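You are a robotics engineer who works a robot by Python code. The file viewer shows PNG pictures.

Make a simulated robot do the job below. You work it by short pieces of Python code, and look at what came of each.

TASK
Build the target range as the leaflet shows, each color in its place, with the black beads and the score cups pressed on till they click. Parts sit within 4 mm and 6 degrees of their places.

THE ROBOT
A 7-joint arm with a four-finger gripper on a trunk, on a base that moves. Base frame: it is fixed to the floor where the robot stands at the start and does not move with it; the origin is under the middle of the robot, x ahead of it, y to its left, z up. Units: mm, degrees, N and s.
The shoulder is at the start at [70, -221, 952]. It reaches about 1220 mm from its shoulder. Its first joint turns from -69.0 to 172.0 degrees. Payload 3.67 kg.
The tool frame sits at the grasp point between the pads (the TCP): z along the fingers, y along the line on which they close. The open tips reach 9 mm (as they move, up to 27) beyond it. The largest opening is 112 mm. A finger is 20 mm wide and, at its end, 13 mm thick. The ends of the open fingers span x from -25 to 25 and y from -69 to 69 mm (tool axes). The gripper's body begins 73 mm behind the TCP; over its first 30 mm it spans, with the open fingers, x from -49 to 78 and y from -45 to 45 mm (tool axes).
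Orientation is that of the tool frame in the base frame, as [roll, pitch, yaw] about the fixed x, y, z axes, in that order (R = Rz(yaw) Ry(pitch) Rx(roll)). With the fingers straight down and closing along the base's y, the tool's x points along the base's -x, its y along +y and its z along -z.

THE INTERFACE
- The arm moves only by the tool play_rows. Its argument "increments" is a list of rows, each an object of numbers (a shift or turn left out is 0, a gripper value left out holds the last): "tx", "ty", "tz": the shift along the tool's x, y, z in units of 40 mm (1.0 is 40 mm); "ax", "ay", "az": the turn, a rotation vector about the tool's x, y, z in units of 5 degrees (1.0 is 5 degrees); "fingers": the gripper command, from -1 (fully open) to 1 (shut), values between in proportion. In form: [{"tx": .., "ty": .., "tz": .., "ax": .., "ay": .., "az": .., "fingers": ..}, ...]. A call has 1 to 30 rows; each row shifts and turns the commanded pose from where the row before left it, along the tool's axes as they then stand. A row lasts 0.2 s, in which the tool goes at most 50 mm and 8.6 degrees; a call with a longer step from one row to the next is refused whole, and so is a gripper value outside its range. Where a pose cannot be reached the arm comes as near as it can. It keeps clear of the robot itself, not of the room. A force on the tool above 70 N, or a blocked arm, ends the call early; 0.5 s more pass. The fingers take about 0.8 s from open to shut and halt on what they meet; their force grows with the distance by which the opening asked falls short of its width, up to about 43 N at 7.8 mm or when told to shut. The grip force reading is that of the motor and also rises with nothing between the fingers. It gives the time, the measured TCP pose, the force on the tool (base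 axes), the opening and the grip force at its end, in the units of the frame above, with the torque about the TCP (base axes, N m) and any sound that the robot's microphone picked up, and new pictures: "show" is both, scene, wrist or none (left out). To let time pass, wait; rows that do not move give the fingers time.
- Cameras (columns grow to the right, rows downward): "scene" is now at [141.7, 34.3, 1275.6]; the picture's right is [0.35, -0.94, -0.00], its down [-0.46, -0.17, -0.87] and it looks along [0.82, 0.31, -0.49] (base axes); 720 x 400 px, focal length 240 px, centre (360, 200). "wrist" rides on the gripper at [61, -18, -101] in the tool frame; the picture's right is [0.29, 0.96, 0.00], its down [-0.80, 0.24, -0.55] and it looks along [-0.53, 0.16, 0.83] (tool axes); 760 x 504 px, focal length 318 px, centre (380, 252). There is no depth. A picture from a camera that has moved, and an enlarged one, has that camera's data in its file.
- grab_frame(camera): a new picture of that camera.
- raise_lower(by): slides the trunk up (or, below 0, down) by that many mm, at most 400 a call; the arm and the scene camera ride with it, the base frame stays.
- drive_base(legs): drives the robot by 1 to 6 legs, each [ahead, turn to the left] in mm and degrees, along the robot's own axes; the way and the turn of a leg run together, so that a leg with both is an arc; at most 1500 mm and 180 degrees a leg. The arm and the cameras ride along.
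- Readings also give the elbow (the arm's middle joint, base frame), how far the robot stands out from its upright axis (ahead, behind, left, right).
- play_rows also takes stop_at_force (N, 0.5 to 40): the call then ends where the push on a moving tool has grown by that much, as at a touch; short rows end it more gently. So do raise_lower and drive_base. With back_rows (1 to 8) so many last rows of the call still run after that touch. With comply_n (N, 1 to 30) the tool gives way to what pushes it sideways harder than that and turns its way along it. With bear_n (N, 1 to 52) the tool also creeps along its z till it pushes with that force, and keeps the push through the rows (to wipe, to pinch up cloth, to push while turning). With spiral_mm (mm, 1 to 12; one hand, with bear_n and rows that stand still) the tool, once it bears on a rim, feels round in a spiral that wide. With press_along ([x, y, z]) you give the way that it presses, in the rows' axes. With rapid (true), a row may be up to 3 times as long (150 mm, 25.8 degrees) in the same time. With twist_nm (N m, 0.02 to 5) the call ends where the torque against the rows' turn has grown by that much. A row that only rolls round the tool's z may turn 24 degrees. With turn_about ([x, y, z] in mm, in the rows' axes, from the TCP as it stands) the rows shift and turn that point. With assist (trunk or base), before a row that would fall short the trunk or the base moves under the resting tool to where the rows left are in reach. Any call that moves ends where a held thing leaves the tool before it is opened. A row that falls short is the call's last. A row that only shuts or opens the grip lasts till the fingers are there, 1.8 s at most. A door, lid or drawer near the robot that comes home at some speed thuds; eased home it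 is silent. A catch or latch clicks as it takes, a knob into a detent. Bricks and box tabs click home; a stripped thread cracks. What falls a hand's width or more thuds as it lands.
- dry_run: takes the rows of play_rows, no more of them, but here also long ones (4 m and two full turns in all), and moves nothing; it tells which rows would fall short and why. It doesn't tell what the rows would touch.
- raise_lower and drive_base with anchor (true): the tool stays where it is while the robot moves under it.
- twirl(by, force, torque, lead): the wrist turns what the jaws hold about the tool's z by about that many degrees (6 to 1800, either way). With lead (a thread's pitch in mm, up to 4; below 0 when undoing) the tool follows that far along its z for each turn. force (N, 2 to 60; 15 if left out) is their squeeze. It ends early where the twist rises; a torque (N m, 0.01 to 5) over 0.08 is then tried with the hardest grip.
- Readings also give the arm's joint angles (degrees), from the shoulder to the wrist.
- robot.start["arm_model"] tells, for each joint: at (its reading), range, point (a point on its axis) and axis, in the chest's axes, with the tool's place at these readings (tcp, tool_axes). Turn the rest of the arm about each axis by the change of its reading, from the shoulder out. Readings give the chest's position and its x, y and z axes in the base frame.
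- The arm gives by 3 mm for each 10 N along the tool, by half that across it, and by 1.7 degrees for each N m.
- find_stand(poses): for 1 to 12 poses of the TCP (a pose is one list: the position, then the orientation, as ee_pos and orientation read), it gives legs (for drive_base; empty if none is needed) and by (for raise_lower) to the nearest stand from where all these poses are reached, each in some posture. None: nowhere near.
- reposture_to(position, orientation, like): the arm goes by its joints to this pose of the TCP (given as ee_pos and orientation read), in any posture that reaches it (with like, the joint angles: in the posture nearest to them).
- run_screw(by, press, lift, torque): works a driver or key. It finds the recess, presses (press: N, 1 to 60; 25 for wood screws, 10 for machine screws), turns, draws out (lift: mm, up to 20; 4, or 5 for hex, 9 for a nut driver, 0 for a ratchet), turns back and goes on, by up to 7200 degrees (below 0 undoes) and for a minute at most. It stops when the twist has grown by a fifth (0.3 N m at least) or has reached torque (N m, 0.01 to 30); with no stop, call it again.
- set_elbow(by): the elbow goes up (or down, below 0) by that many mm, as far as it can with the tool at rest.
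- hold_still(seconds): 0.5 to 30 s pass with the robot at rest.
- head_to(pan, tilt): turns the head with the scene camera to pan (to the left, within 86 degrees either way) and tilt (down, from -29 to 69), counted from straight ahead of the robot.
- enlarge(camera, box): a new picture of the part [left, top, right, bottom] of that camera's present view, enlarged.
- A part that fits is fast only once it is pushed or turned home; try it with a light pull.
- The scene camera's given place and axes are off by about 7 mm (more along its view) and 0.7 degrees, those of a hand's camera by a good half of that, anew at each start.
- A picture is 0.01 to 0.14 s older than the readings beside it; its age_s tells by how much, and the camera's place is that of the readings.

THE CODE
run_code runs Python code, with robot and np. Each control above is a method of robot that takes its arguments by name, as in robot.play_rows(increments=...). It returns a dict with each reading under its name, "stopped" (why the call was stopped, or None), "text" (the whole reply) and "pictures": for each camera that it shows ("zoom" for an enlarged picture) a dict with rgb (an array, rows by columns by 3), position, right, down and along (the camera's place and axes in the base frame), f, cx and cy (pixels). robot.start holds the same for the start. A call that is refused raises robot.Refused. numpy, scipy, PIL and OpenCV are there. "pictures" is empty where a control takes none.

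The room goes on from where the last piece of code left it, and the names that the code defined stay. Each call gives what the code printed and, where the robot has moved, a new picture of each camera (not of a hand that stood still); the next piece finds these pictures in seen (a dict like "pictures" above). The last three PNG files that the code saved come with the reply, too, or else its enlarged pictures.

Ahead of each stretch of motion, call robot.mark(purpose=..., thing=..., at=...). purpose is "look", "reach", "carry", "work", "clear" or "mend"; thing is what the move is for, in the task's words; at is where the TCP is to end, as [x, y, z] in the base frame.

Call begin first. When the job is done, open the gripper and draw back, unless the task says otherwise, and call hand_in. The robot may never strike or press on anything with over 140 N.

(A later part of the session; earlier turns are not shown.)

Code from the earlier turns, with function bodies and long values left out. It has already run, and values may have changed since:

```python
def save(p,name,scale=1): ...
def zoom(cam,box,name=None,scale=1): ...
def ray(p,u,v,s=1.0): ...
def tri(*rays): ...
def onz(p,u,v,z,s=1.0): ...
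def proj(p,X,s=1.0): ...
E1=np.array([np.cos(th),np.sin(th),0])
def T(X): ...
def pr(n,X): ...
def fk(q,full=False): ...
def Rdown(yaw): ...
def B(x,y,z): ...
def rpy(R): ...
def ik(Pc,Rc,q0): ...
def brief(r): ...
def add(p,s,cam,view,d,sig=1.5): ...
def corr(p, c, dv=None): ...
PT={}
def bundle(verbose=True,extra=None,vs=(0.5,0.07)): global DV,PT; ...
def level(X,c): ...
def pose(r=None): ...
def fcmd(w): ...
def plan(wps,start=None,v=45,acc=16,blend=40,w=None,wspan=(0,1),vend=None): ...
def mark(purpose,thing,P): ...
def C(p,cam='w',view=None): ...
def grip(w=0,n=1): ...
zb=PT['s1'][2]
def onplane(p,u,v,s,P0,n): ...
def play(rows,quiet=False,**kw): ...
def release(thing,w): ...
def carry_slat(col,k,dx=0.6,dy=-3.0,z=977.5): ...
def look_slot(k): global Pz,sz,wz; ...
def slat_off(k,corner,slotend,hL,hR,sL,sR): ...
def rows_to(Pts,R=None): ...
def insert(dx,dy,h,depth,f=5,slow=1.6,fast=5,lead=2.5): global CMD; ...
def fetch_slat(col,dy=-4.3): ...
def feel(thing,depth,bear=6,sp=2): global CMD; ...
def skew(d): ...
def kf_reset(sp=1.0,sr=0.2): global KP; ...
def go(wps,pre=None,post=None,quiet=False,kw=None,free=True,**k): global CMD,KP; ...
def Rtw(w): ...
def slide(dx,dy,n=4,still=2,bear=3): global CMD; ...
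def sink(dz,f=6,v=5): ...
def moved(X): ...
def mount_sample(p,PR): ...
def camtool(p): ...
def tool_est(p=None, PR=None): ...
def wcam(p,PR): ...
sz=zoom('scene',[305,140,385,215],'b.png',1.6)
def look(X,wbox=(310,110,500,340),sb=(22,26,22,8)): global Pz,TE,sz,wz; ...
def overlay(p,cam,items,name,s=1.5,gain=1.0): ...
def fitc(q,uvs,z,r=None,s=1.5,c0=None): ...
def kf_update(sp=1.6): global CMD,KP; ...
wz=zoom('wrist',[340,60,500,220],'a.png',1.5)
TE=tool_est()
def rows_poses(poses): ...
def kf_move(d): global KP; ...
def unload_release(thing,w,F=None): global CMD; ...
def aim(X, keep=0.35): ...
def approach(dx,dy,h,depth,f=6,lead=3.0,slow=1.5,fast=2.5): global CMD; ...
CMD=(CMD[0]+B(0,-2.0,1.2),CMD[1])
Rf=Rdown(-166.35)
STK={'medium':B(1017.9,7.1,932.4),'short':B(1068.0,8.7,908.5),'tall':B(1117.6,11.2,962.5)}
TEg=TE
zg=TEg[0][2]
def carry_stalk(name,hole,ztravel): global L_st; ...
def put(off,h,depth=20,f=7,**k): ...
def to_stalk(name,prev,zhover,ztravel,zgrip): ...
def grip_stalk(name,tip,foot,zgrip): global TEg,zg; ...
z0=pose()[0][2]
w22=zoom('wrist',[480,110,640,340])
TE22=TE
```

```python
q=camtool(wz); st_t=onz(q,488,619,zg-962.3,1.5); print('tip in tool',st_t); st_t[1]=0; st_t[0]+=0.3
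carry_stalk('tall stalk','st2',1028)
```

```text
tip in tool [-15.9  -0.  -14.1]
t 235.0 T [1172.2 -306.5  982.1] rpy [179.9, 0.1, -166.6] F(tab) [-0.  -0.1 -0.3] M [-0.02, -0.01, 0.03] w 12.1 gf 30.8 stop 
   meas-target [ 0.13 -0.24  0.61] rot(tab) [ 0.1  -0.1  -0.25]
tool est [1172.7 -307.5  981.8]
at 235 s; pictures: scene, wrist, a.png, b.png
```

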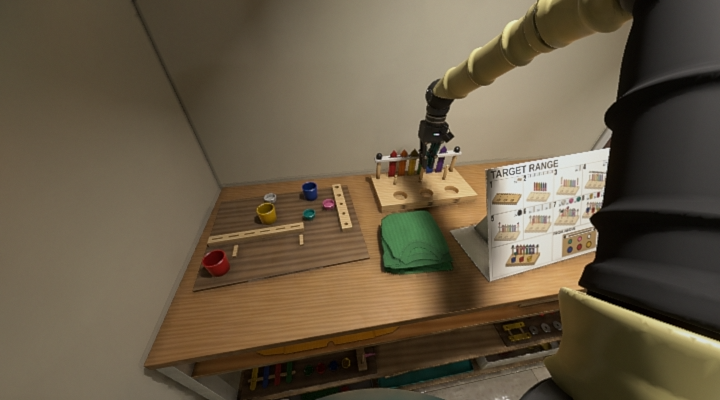

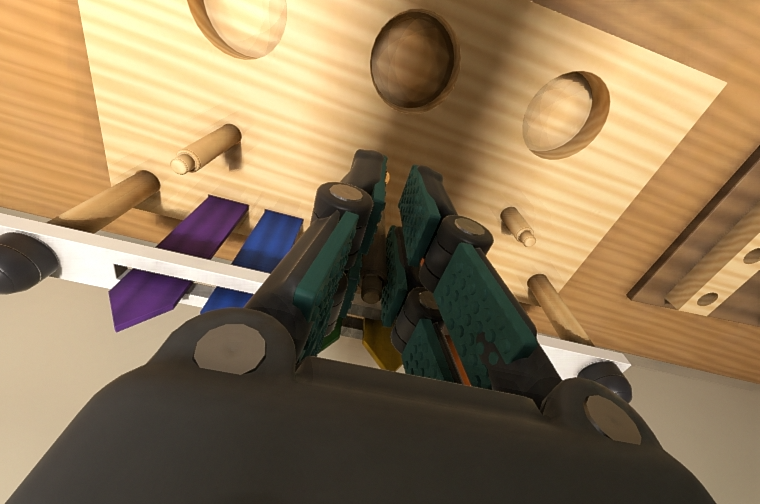

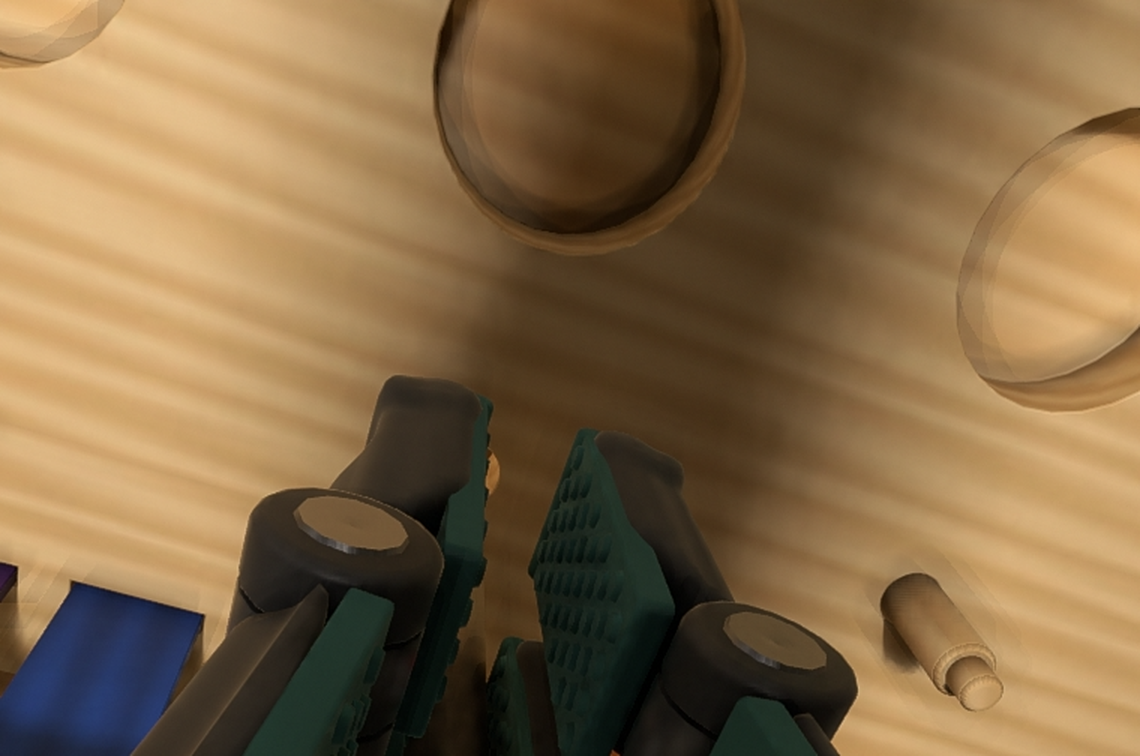

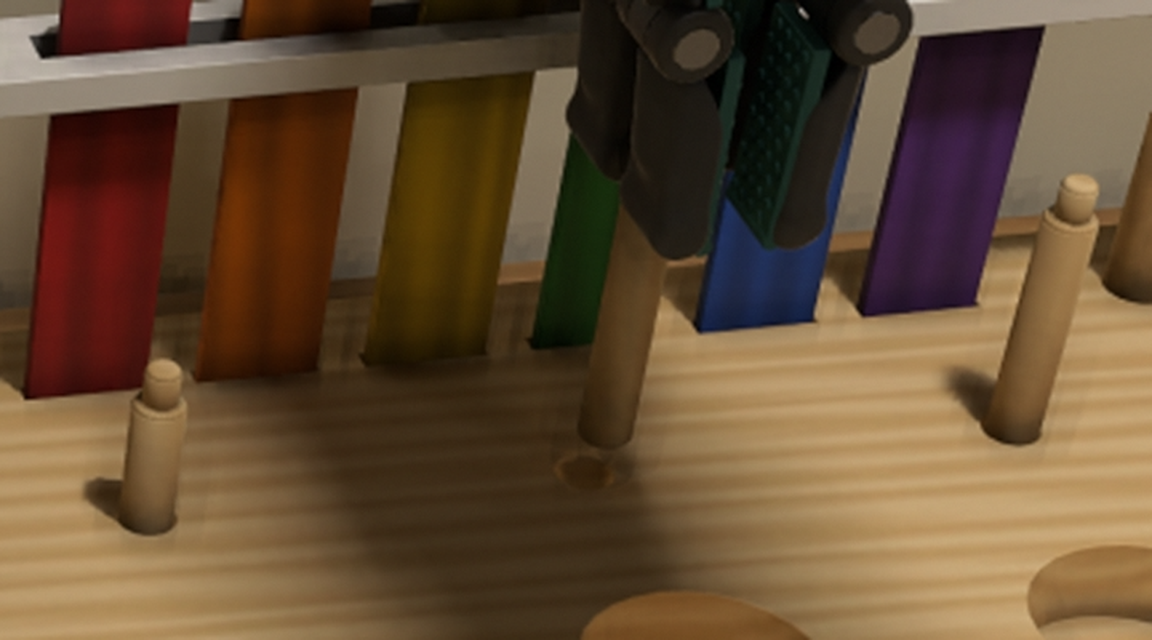

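```python
q=wcam(wz,TE); cc=fitc(q,[(434,80),(449,165),(500,228),(580,256),(660,232),(718,168),(745,70)],zb); print('c2',T(cc-PT['c2'])); s2=onz(q,910,598,zb,1.5); print('st1',T(s2-PT['st1']))
hole=PT['st2']+((cc-PT['c2'])+(s2-PT['st1']))/2; pr('hole',hole); pr('edge',onz(q,500,472,zb,1.5))
bot=TE[0]+TE[1]@np.array([st_t[0],st_t[1],L_st]); pr('bottom',bot); ow=T(bot-hole); print('offset',ow)
qs=C(sz,'s'); Hh=onz(qs,584,471,zb,1.6); pr('hole head',Hh); oh=T(onplane(qs,605,432,1.6,Hh+E1*ow[0],E1)-Hh); print('on x',oh,T(onplane(qs,635,265,1.6,Hh+E1*ow[0],E1)-Hh))
print('CMD',T(CMD[0]))
w23=zoom('wrist',[150,110,260,190],'a.png',1.5); TE23=TE; w23b=wz; s23=sz
```

```text
r 26.04 res [0.0, 0.12, -0.18, 0.0, 0.13, -0.03, -0.04]
c2 [ 0.5  2.2 -0. ]
st1 [-1.1  1.8 -0. ]
hole                   [1225.7   -8.1  873.3]  table: [1187.3 -304.4  873.3]
edge                   [1222.1   -2.6  873.3]  table: [1185.2 -298.2  873.3]
bottom                 [1227.5  -10.9  881.6]  table: [1188.4 -307.5  881.6]
offset [ 1.1 -3.2  8.3]
hole head              [1227.2  -10.   873.3]  table: [1188.3 -306.6  873.3]
on x [ 1.1 -3.7  9.3] [ 1.1 -2.7 52.8]
CMD [1172.  -306.3  981.6]
at 235 s; pictures: a.png
```

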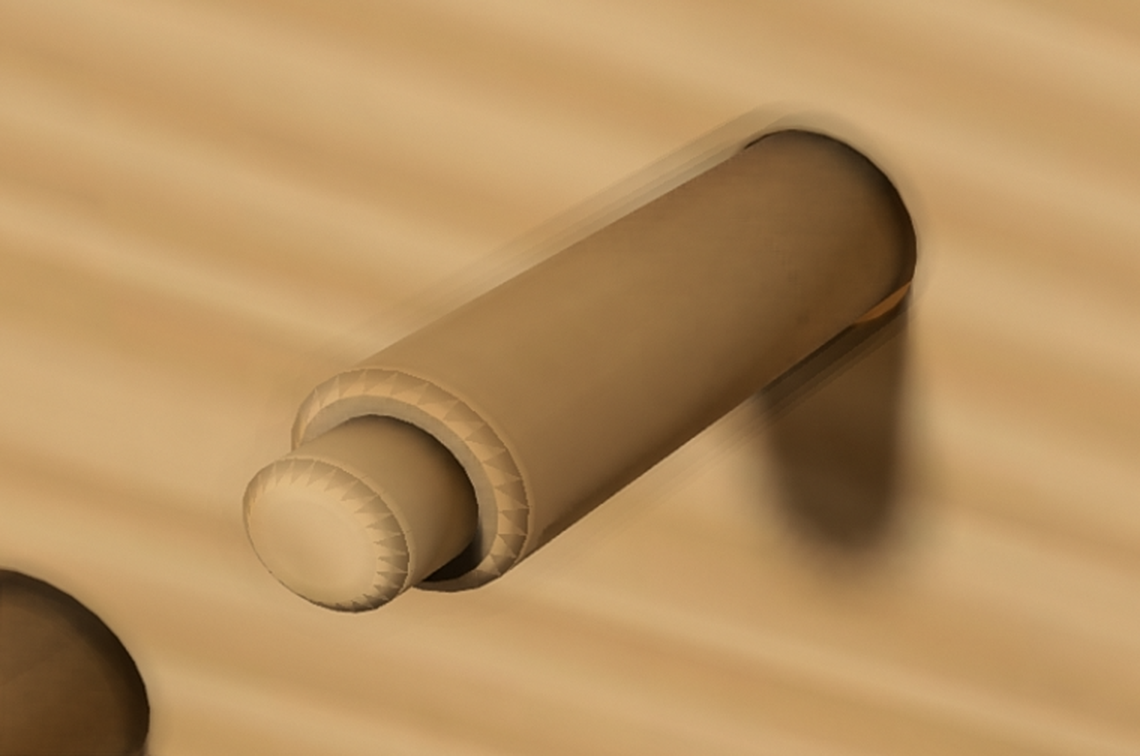

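```python
d=put((0.7,-3.3),8.8,f=9)
if 1.8<d<15: sink(24-d,f=7)
look(PT['st2'],wbox=(300,40,520,260),sb=(22,26,22,10)); print('bottom',TE[0][2]-L_st)
```

```text
cmd shift [-0.2  2.5]
t 237.2 T [1172.8 -303.9  952.7] rpy [-179.9, 0.2, -166.7] F(tab) [-0.4 -2.6  6.3] M [-0.11, -0.11, -0.03] w 12.1 gf 31.8 stop 
depth 20.3
tool est [1172.7 -304.3  953.4]
bottom 853.1844183611224
at 237 s; pictures: scene, wrist, a.png, b.png
```

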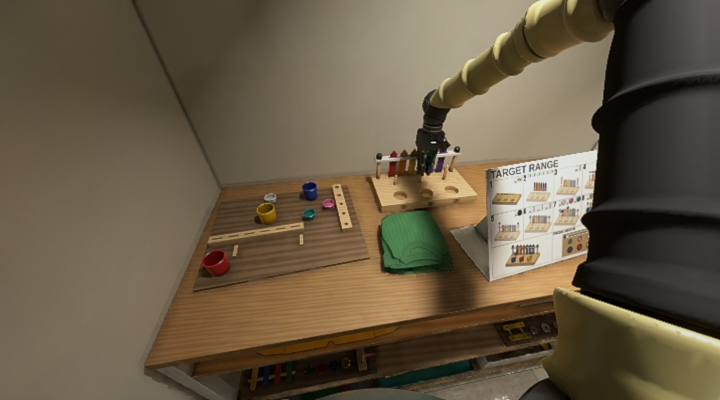

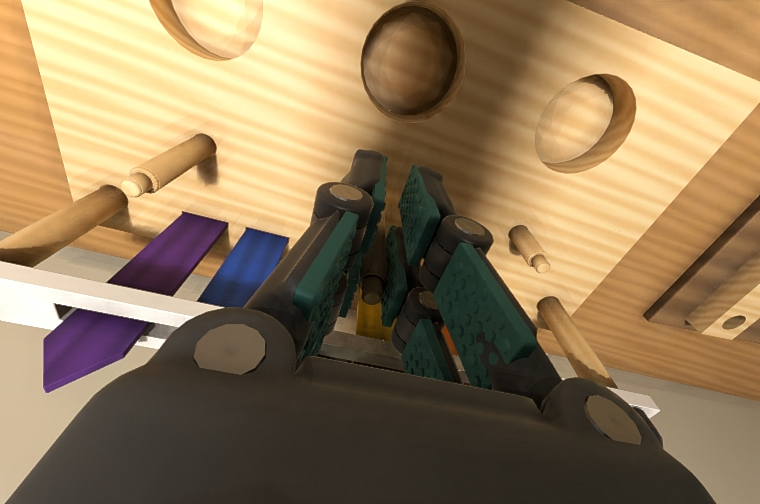

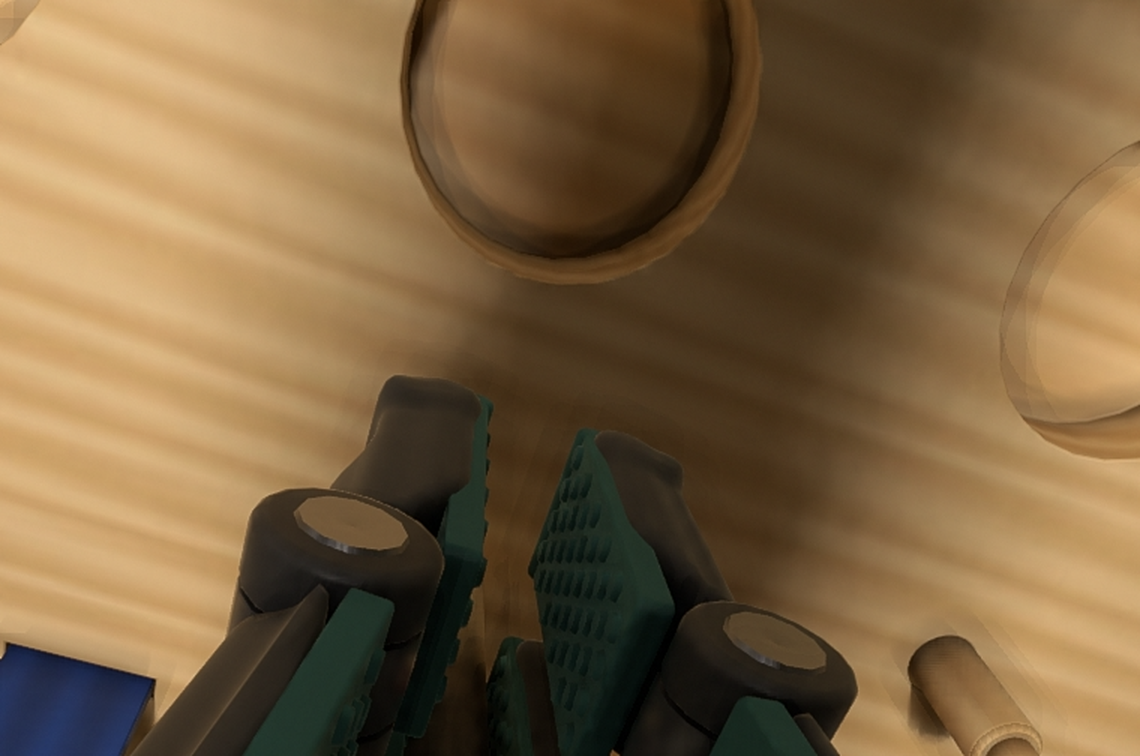

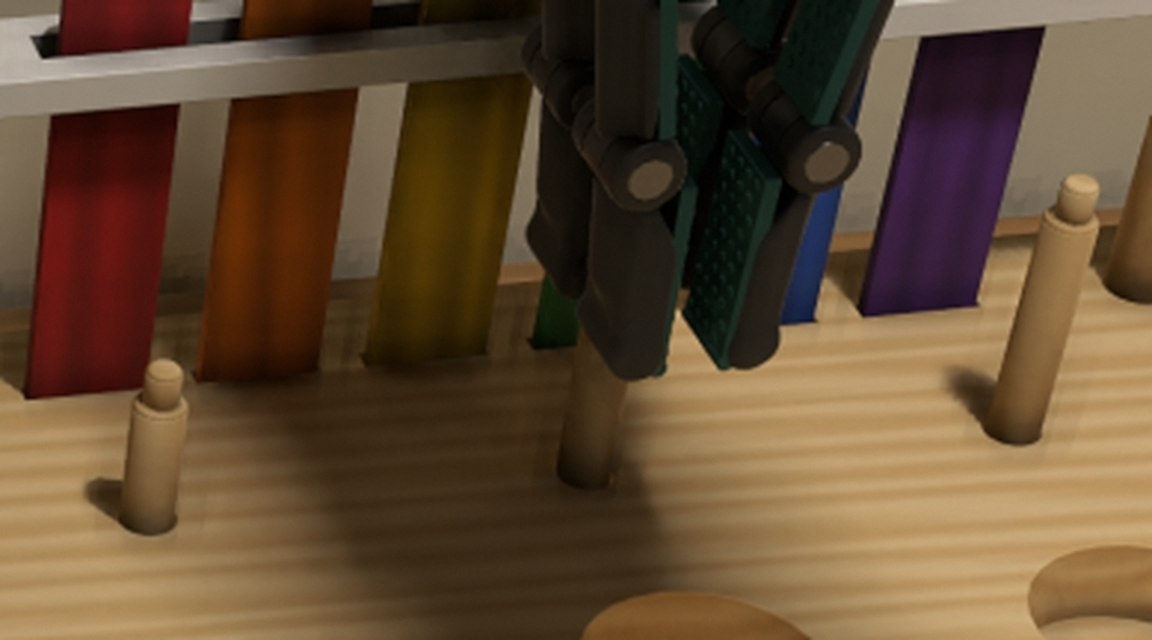

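```python
q=wcam(w22,TEg if False else TE22); CUP={'teal':onz(q,492,186,873.4,1.5),'white':onz(q,697,658,873.4,1.5)}
for n in CUP: pr(n,CUP[n])
CUP['pink']=B(1121.9,55.1,873.4)
CMD=(CMD[0]*[1,1,0]+[0,0,pose()[0][2]-2.5],CMD[1])
unload_release('tall stalk',30,F=8)
c=T(CMD[0]); s=T(CUP['teal']); tg=B(s[0],s[1],915)
mark('reach','teal score cup',B(s[0],s[1],884))
r=go([(B(c[0],c[1],1020),CMD[1]),(B(s[0],s[1],985),Rf),(tg,Rf)],blend=[24,40],v=48,acc=11,w=(30,58),wspan=(0.15,0.7))
look(CUP['teal'],wbox=(290,100,490,290),sb=(22,22,22,16)); s24=zoom('scene',[368,140,478,200],'c.png',1.6)
```

```text
teal                   [1021.   381.3  873.4]  table: [1082.9  123.   873.4]
white                  [1094.4  540.1  873.4]  table: [1192.6  259.2  873.4]
t 238.2 T [1173.7 -303.1  951.8] rpy [179.7, 0.1, -166.4] F(tab) [-0.2  0.6  0.4] M [0.04, -0.01, 0.01] w 29.3 gf 0.0 stop 
t 241.8 T [1085.4  123.5  915.2] rpy [180.0, 0.2, -166.5] F(tab) [-0.1 -0.6 -1.4] M [0.01, -0.02, 0.0] w 57.8 gf 0.0 stop 
   meas-target [2.49 0.47 0.2 ] rot(tab) [-0.   -0.2  -0.15]
tool est [1084.1  123.5  914.6]
at 242 s; pictures: scene, wrist, a.png, b.png, c.png
```

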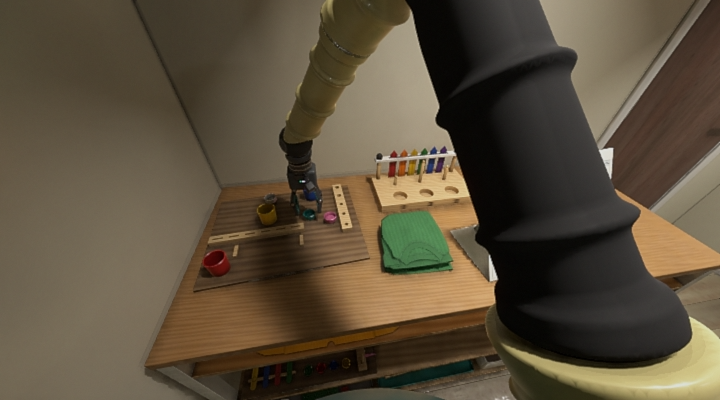

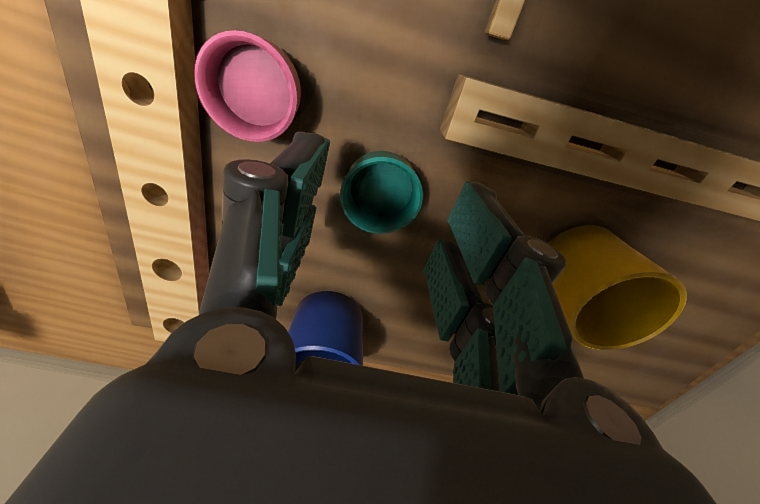

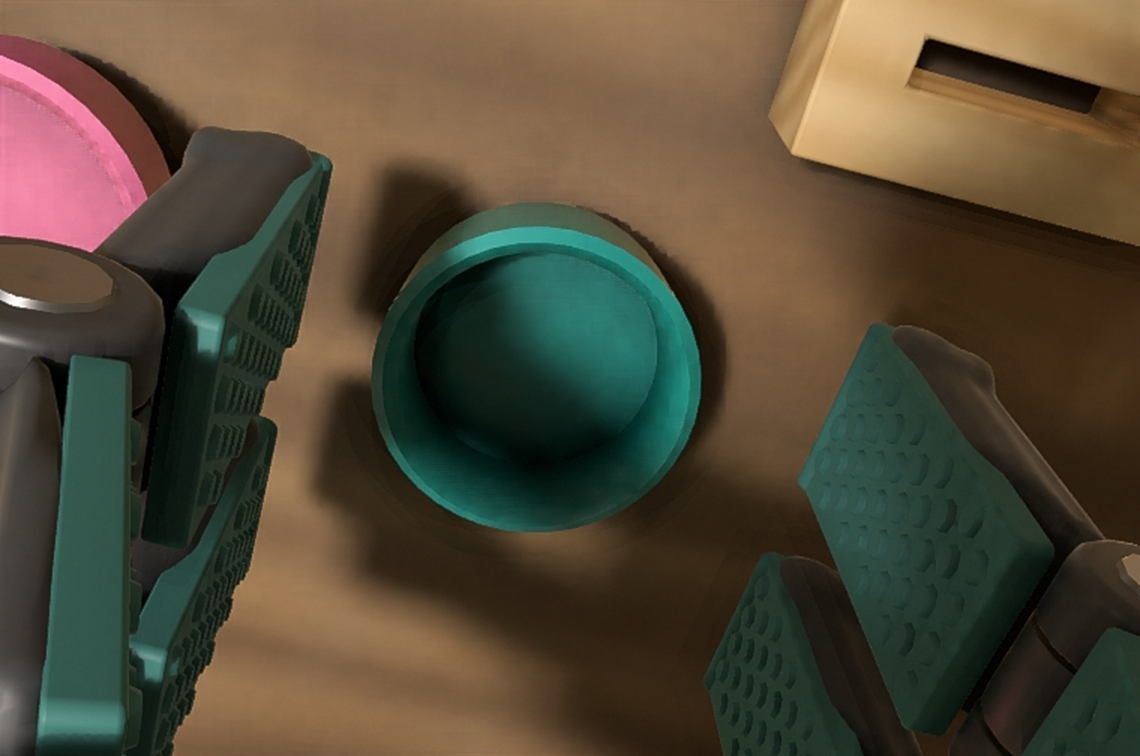

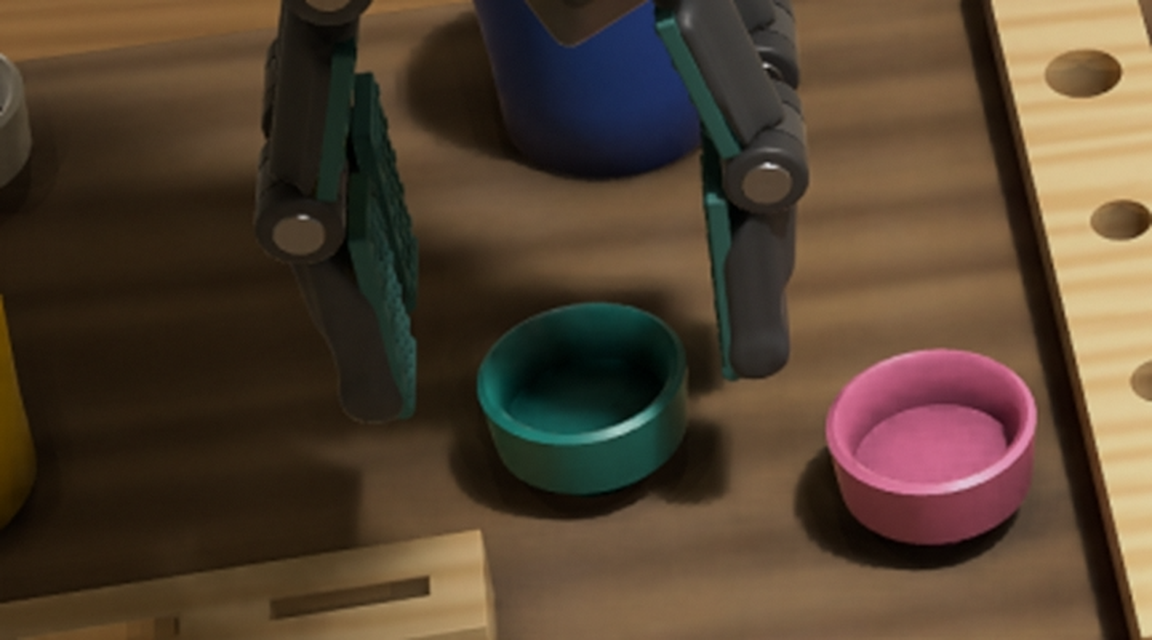

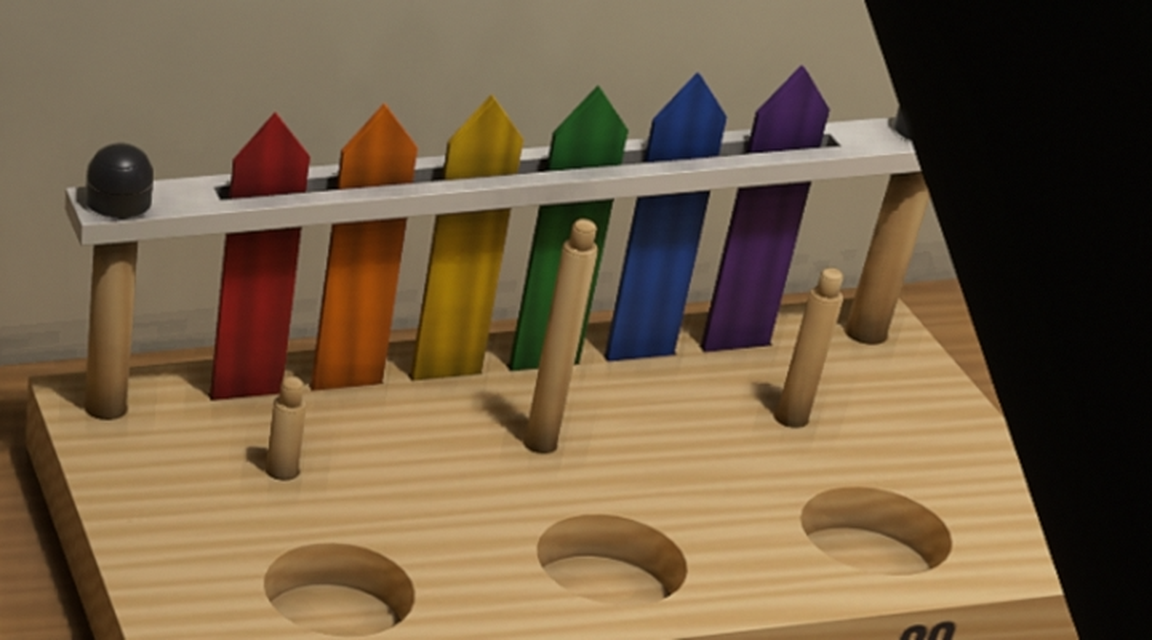

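```python
q=wcam(wz,TE)
tc=fitc(q,[(372,380),(400,470),(470,522),(540,533),(620,510),(680,450),(701,375),(670,290),(600,238),(535,227),(450,250),(395,310)],873.4); pr('teal',tc)
qq=wcam(seen['wrist'],TE); pk=fitc(qq,[(195,72),(207,42),(237,30),(272,45),(296,92),(285,127),(253,142),(218,125)],873.4,s=1); pr('pink',pk)
qs=C(sz,'s'); pr('pink head',onz(qs,931,421,873.4,1.6)); pr('teal head',onz(qs,581,373,873.4,1.6))
print('tri teal',T(tri(ray(q,536,384,1.5),ray(qs,581,373,1.6))[0]))
hd=tc-qs['position']; hd[2]=0; hd/=np.linalg.norm(hd); pr('bowl bottom edge',onplane(qs,585,492,1.6,tc-hd*19,hd))
pr('rack',onz(qq,445,138,866.7)); pr('prack hole',onz(qq,138,89,866.7))
s25=zoom('scene',[188,175,378,295],'a.png',1.6)
```

```text
r 20.41 res [-0.1, 0.28, 0.26, 0.03, -0.19, -0.29, 0.04, 0.12, 0.2, 0.11, 0.05, -0.52]
teal                   [1022.3  381.7  873.4]  table: [1084.2  123.   873.4]
   r 20.29 res [-0.23, -0.3, 0.12, 0.4, 0.02, -0.68, 0.45, 0.22]
pink                   [1009.   309.6  873.4]  table: [1053.9   56.3  873.4]
pink head              [1012.   310.3  873.4]  table: [1057.    56.2  873.4]
teal head              [1021.   381.7  873.4]  table: [1083.   123.4  873.4]
tri teal [1083.5  123.1  872.9]
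bowl bottom edge       [1003.1  378.9  858.2]  table: [1065.   125.   858.2]
rack                   [983.9 393.3 866.7]  table: [1049.8  143.6  866.7]
prack hole             [1033.9  267.5  866.7]  table: [1067.9    9.4  866.7]
at 242 s; pictures: a.png
```

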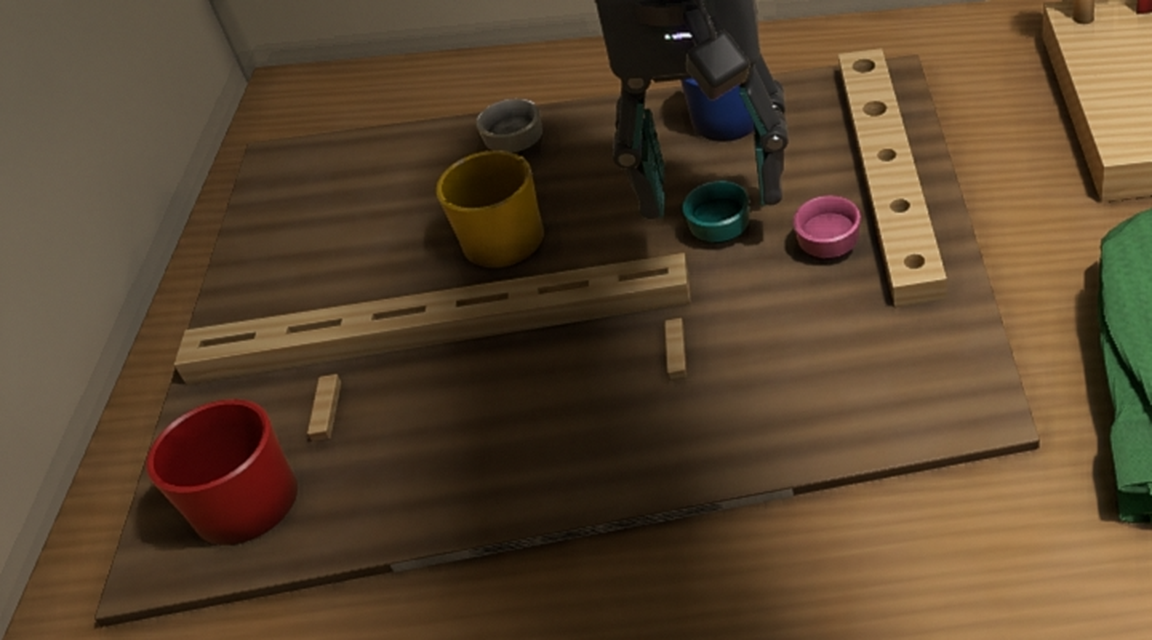

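```python
tg=aim([tc[0]-0.3,tc[1],884.5]); print(T(tg))
r=go([(tg+[0,0,16],Rf),(tg,Rf)],v=12,acc=6,blend=8,w=(58,50),wspan=(0,0.3),post=grip(31))
look(CUP['teal'],wbox=(290,130,490,320),sb=(22,22,22,16)); TEg=TE; zg=TE[0][2]
```

```text
[1083.7  123.   884.7]
t 244.1 T [1083.6  123.6  884.3] rpy [180.0, 0.2, -166.5] F(tab) [-0.  -0.9  1. ] M [0.0, -0.02, 0.02] w 38.7 gf 33.7 stop 
   meas-target [-0.14  0.65 -0.37] rot(tab) [-0.   -0.2  -0.15]
tool est [1083.5  123.6  884.7]
at 244 s; pictures: scene, wrist, a.png, b.png
```

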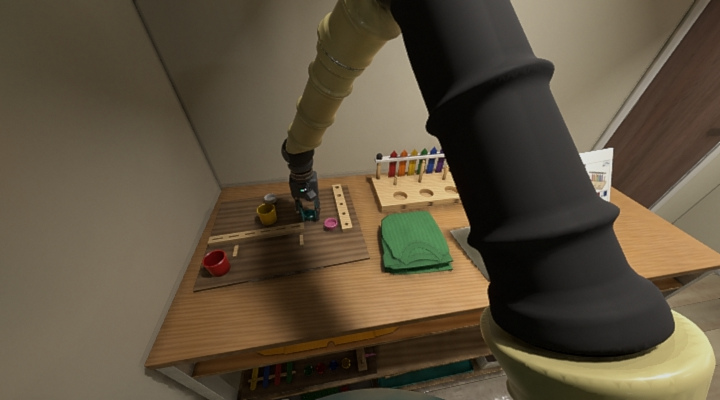

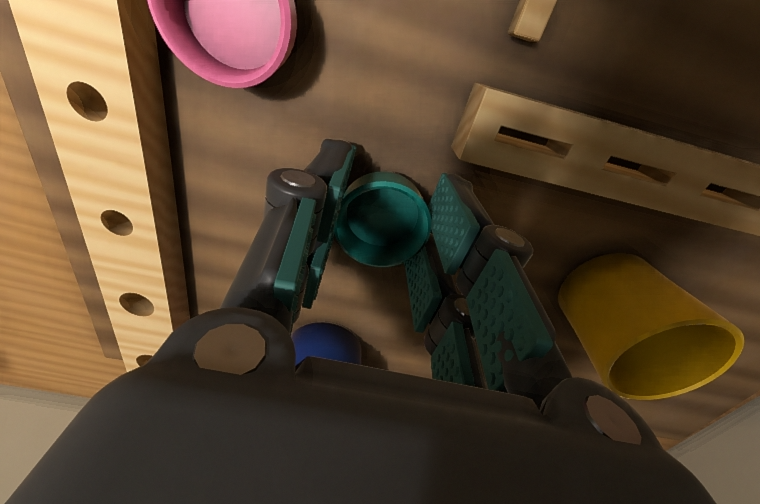

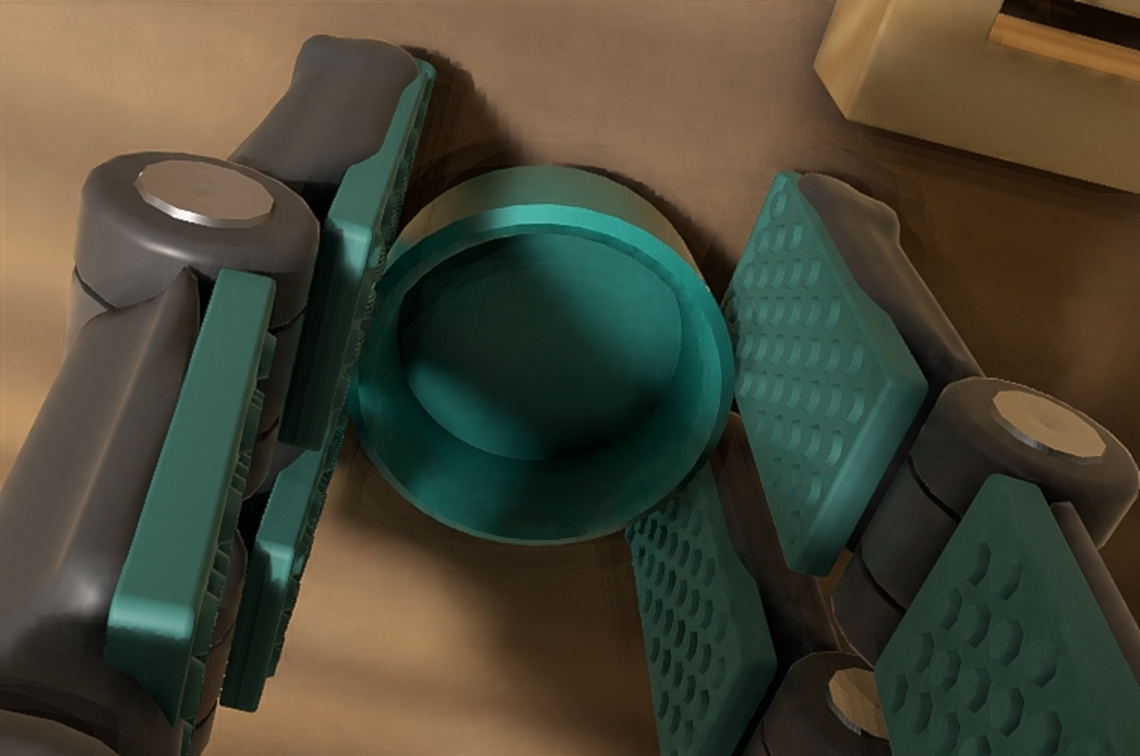

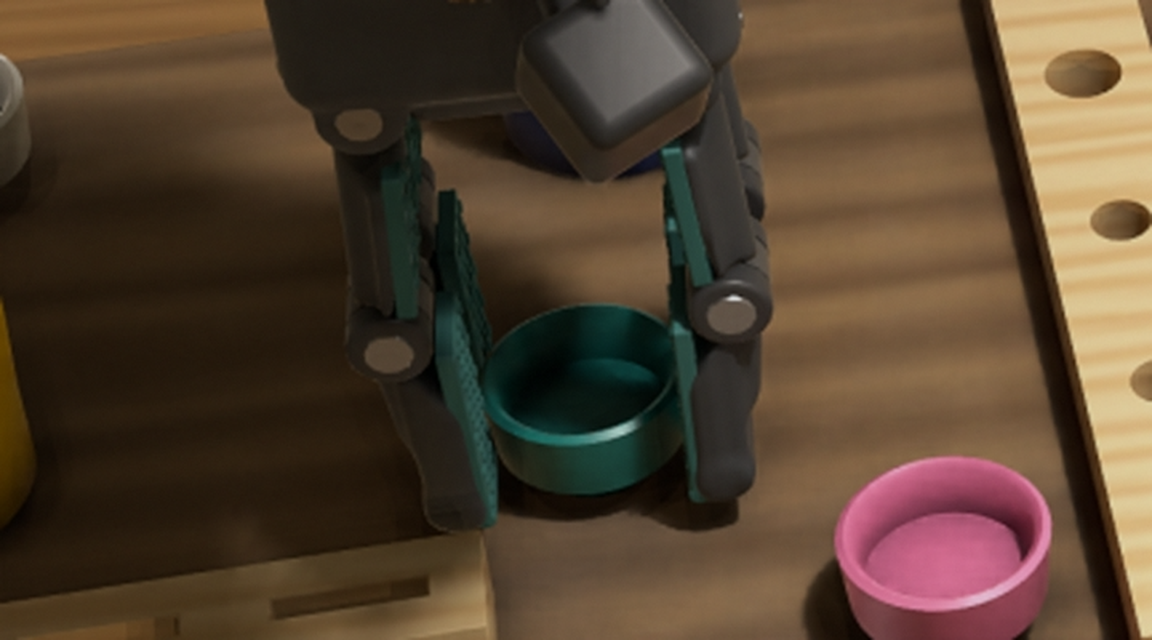

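```python
P,R=pose()
print(T(P), CUP, PT)
r=robot.grab_frame(camera='scene')
from PIL import Image
Image.fromarray(r['pictures']['scene']['rgb']).resize((1440,800),Image.LANCZOS).save('a.png')
print(r['text'])
```

```text
[1083.6  123.6  884.3] {'teal': array([1021. ,  381.3,  873.4]), 'white': array([1094.4,  540.1,  873.4]), 'pink': array([1075.2,  324.9,  873.4])} {'BL': array([1258. ,  182.5,  873.3]), 'BR': array([1342.2, -168.5,  873.3]), 'FL': array([1072.3,  138.4,  873.3]), 'FLb': array([1073. ,  138.4,  841. ]), 'FR': array([1157.2, -212.2,  873.3]), 'bluecup': array([1141. ,  399.4,  901.6]), 'boardBR': array([1225.6,  271.6,  847.3]), 'boardFL': array([757.2, 632.5, 847.3]), 'boardFR': array([877.6, 179. , 847.2]), 'c1': array([1134.5,   70.7,  873.3]), 'c2': array([1157.5,  -26.6,  873.3]), 'c3': array([1181. , -123.9,  873.3]), 'p1top': array([990.7, 255.5, 932.7]), 'p3top': array([1738.5,  385.1,  491.1]), 'p4top': array([1325.2,  325.5,  840.9]), 'p5top': array([1095. ,  291.4, 1022.2]), 'pink': array([1082.4,  324.9,  873.4]), 'postL': array([1239.1,  152.5,  873.3]), 'postR': array([1311.6, -149.5,  873.3]), 'prackFL': array([970.7, 266.8, 866.4]), 'prackFR': array([978.4, 235.5, 866.7]), 'railBL': array([873.2, 650.6, 865.5]), 'railBR': array([962.1, 318.2, 865.5]), 'railFL': array([848.8, 643.5, 865.5]), 'railFR': array([937.9, 310.9, 865.3]), 'railhL': array([865.5, 630.8, 865.5]), 'railhR': array([945.5, 331.3, 865.5]), 'redcup': array([819.1, 587.5, 901.6]), 's1': array([1252. ,   99.1,  873.3]), 's2': array([1261.2,   59.9,  873.3]), 's3': array([1270.3,   21. ,  873.3]), 's4': array([1279.9,  -17.9,  873.3]), 's5': array([1289.4,  -57. ,  873.3]), 's6': array([1298.9,  -96.1,  873.3]), 'srackBR': array([992.8, 395.8, 866.6]), 'st1': array([1203.2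,   87.4,  873.4]), 'st2': array([1226.5,   -9.9,  873.3]), 'st3': array([1250.3, -107.7,  873.3]), 't_blue': array([966.7, 462.1, 988.4]), 't_green': array([931.2, 595. , 988.5]), 't_orange': array([919.3, 639.8, 988.5]), 't_purple': array([943.1, 550.8, 988.6]), 't_red': array([955.1, 506.6, 988.5]), 't_yellow': array([978.7, 417.7, 988.5]), 'teal': array([1031.3,  382.7,  873.3]), 'white': array([1106.9,  538.6,  873.4]), 'yellowcup': array([1016.9,  517. ,  901.5])}
taken
at 244 s; pictures: a.png
```

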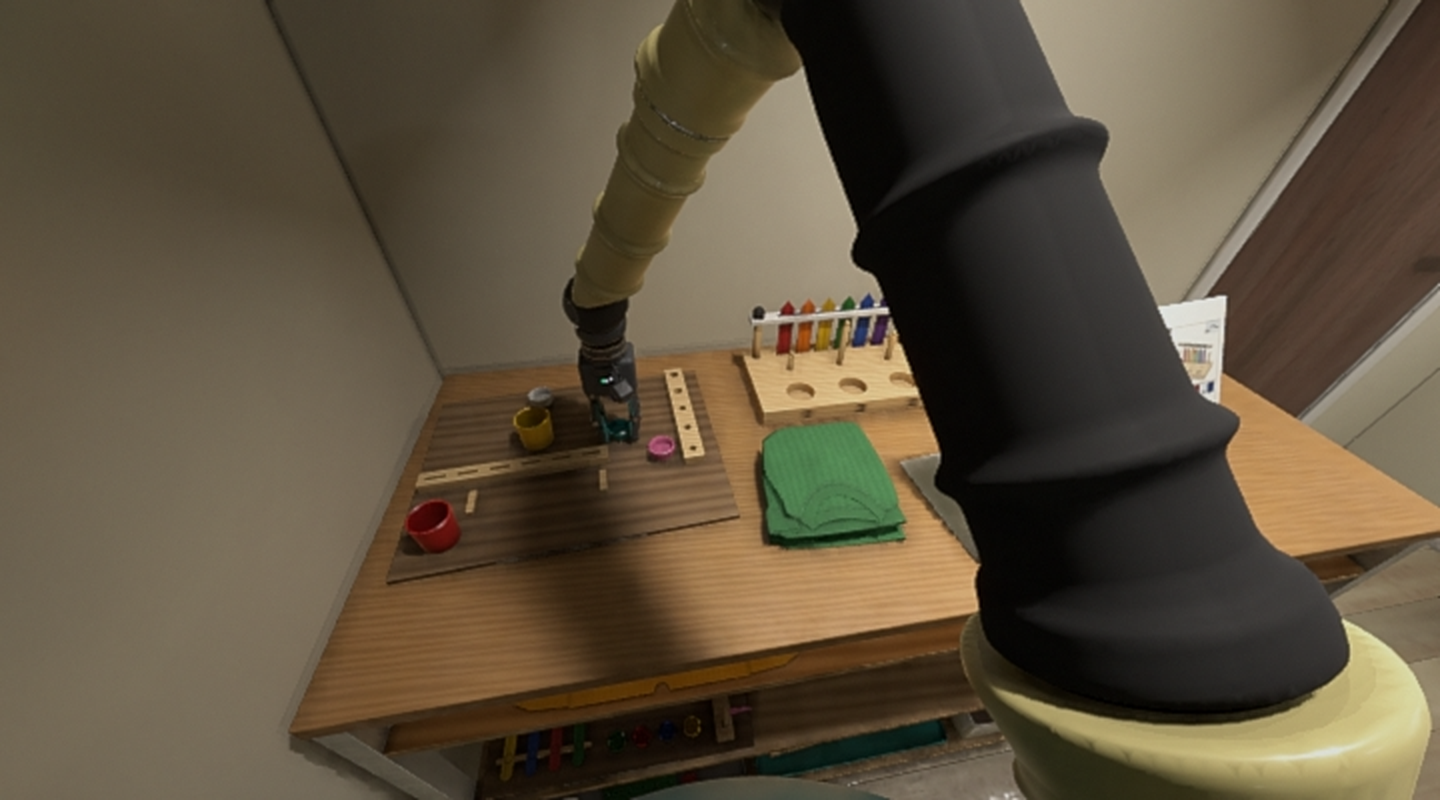

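```python
import time
r1=robot.enlarge(camera='scene',box=[290,195,370,245]); z1=r1['pictures']['zoom']; print(r1['text'][:200], r1.get('time'))
save(z1,'a.png',1.5)
time.sleep(1.5)
r2=robot.enlarge(camera='scene',box=[290,195,370,245]); z2=r2['pictures']['zoom']; print(r2['text'][:200], r2.get('time'))
save(z2,'b.png',1.5)
def pinkc(z):
    a=z['rgb'].astype(int); m=(a[...,0]>a[...,1]+40)&(a[...,2]>a[...,1]+10)
    ys,xs=np.nonzero(m); return xs.mean(),ys.mean(),xs.min(),xs.max(),ys.min(),ys.max()
print(pinkc(z1),pinkc(z2), z1['rgb'].shape)
```

```text
8.00 times; it has an f, cx and cy of its own None
8.00 times; it has an f, cx and cy of its own None
(np.float64(366.18338348378467), np.float64(223.0346038114343), np.int64(315), np.int64(416), np.int64(185), np.int64(268)) (np.float64(366.04952988582943), np.float64(222.83210208193418), np.int64(315), np.int64(416), np.int64(185), np.int64(268)) (400, 720, 3)
at 244 s; pictures: a.png, b.png
```

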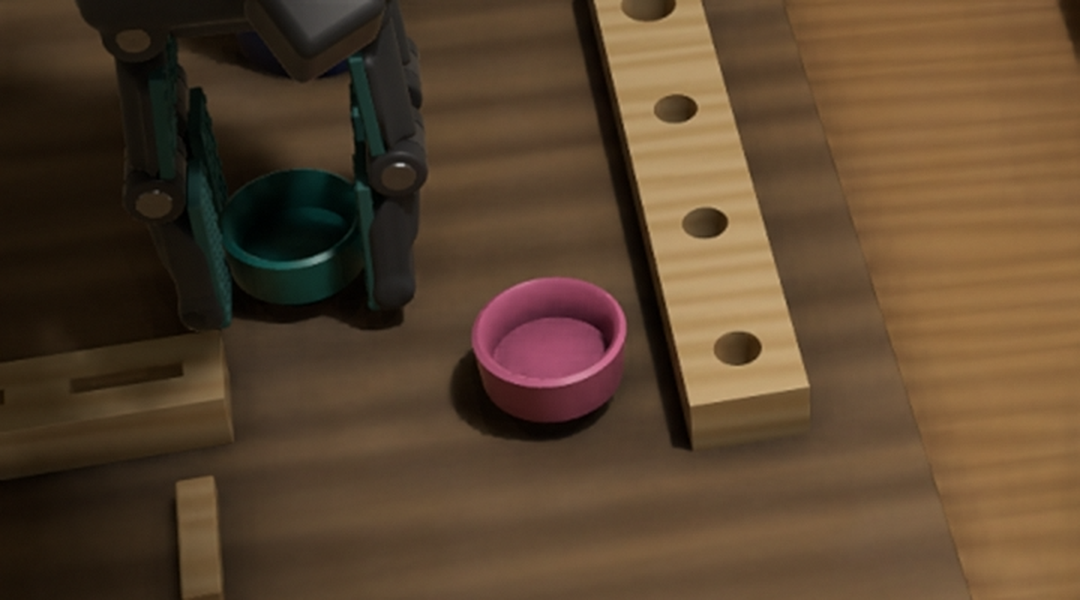

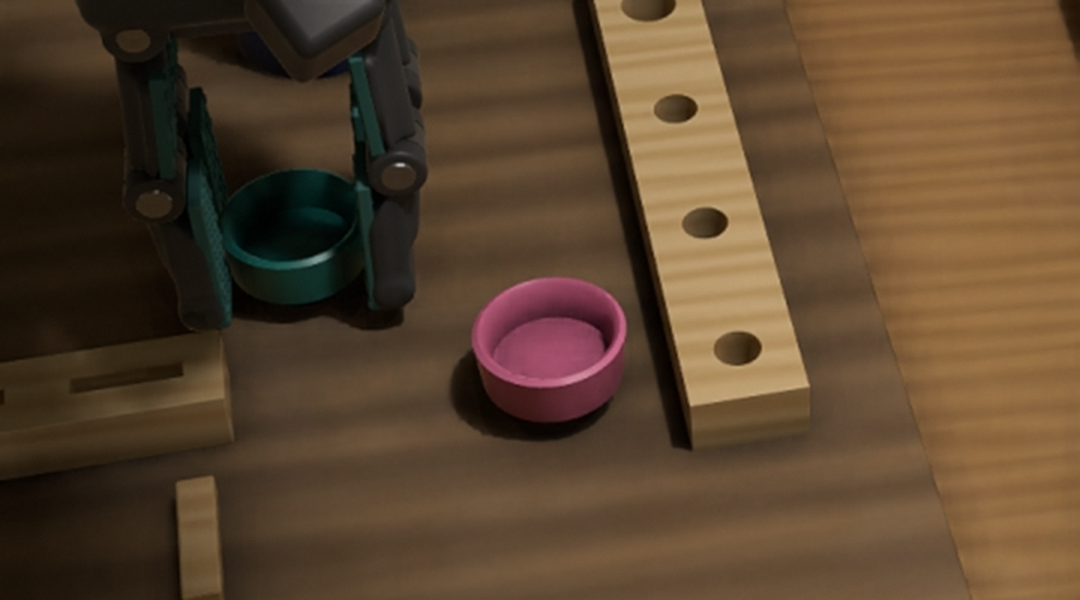

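```python
q=C(z2,'s')
pk=fitc(q,[(473,338),(549,278),(627,326),(551,386)],873.4); print('pink',T(pk))
CUP['pink']=pk
S1=T(PT['st1'])+np.array([-0.5,1.5,0])
H=B(S1[0],S1[1],1002)
mark('carry','teal score cup',B(S1[0],S1[1],940.5))
P0=T(CMD[0])
go([(B(P0[0],P0[1],985),Rf),(H,Rf)],blend=[70],v=46,acc=10)
look(B(S1[0],S1[1],925),wbox=(290,130,490,380),sb=(26,30,26,14))
```

```text
r 20.35 res [0.13, -0.13, 0.13, -0.13]
pink [1026.4   56.5  873.4]
t 247.3 T [1190.8 -204.6 1000.9] rpy [180.0, 0.2, -166.5] F(tab) [0.3 0.3 0.7] M [-0.01, 0.01, -0.02] w 38.7 gf 33.3 stop 
   meas-target [ 2.72  0.26 -1.1 ] rot(tab) [-0.   -0.2  -0.15]
tool est [1190.1 -205.2 1000.7]
at 247 s; pictures: scene, wrist, a.png, b.png
```

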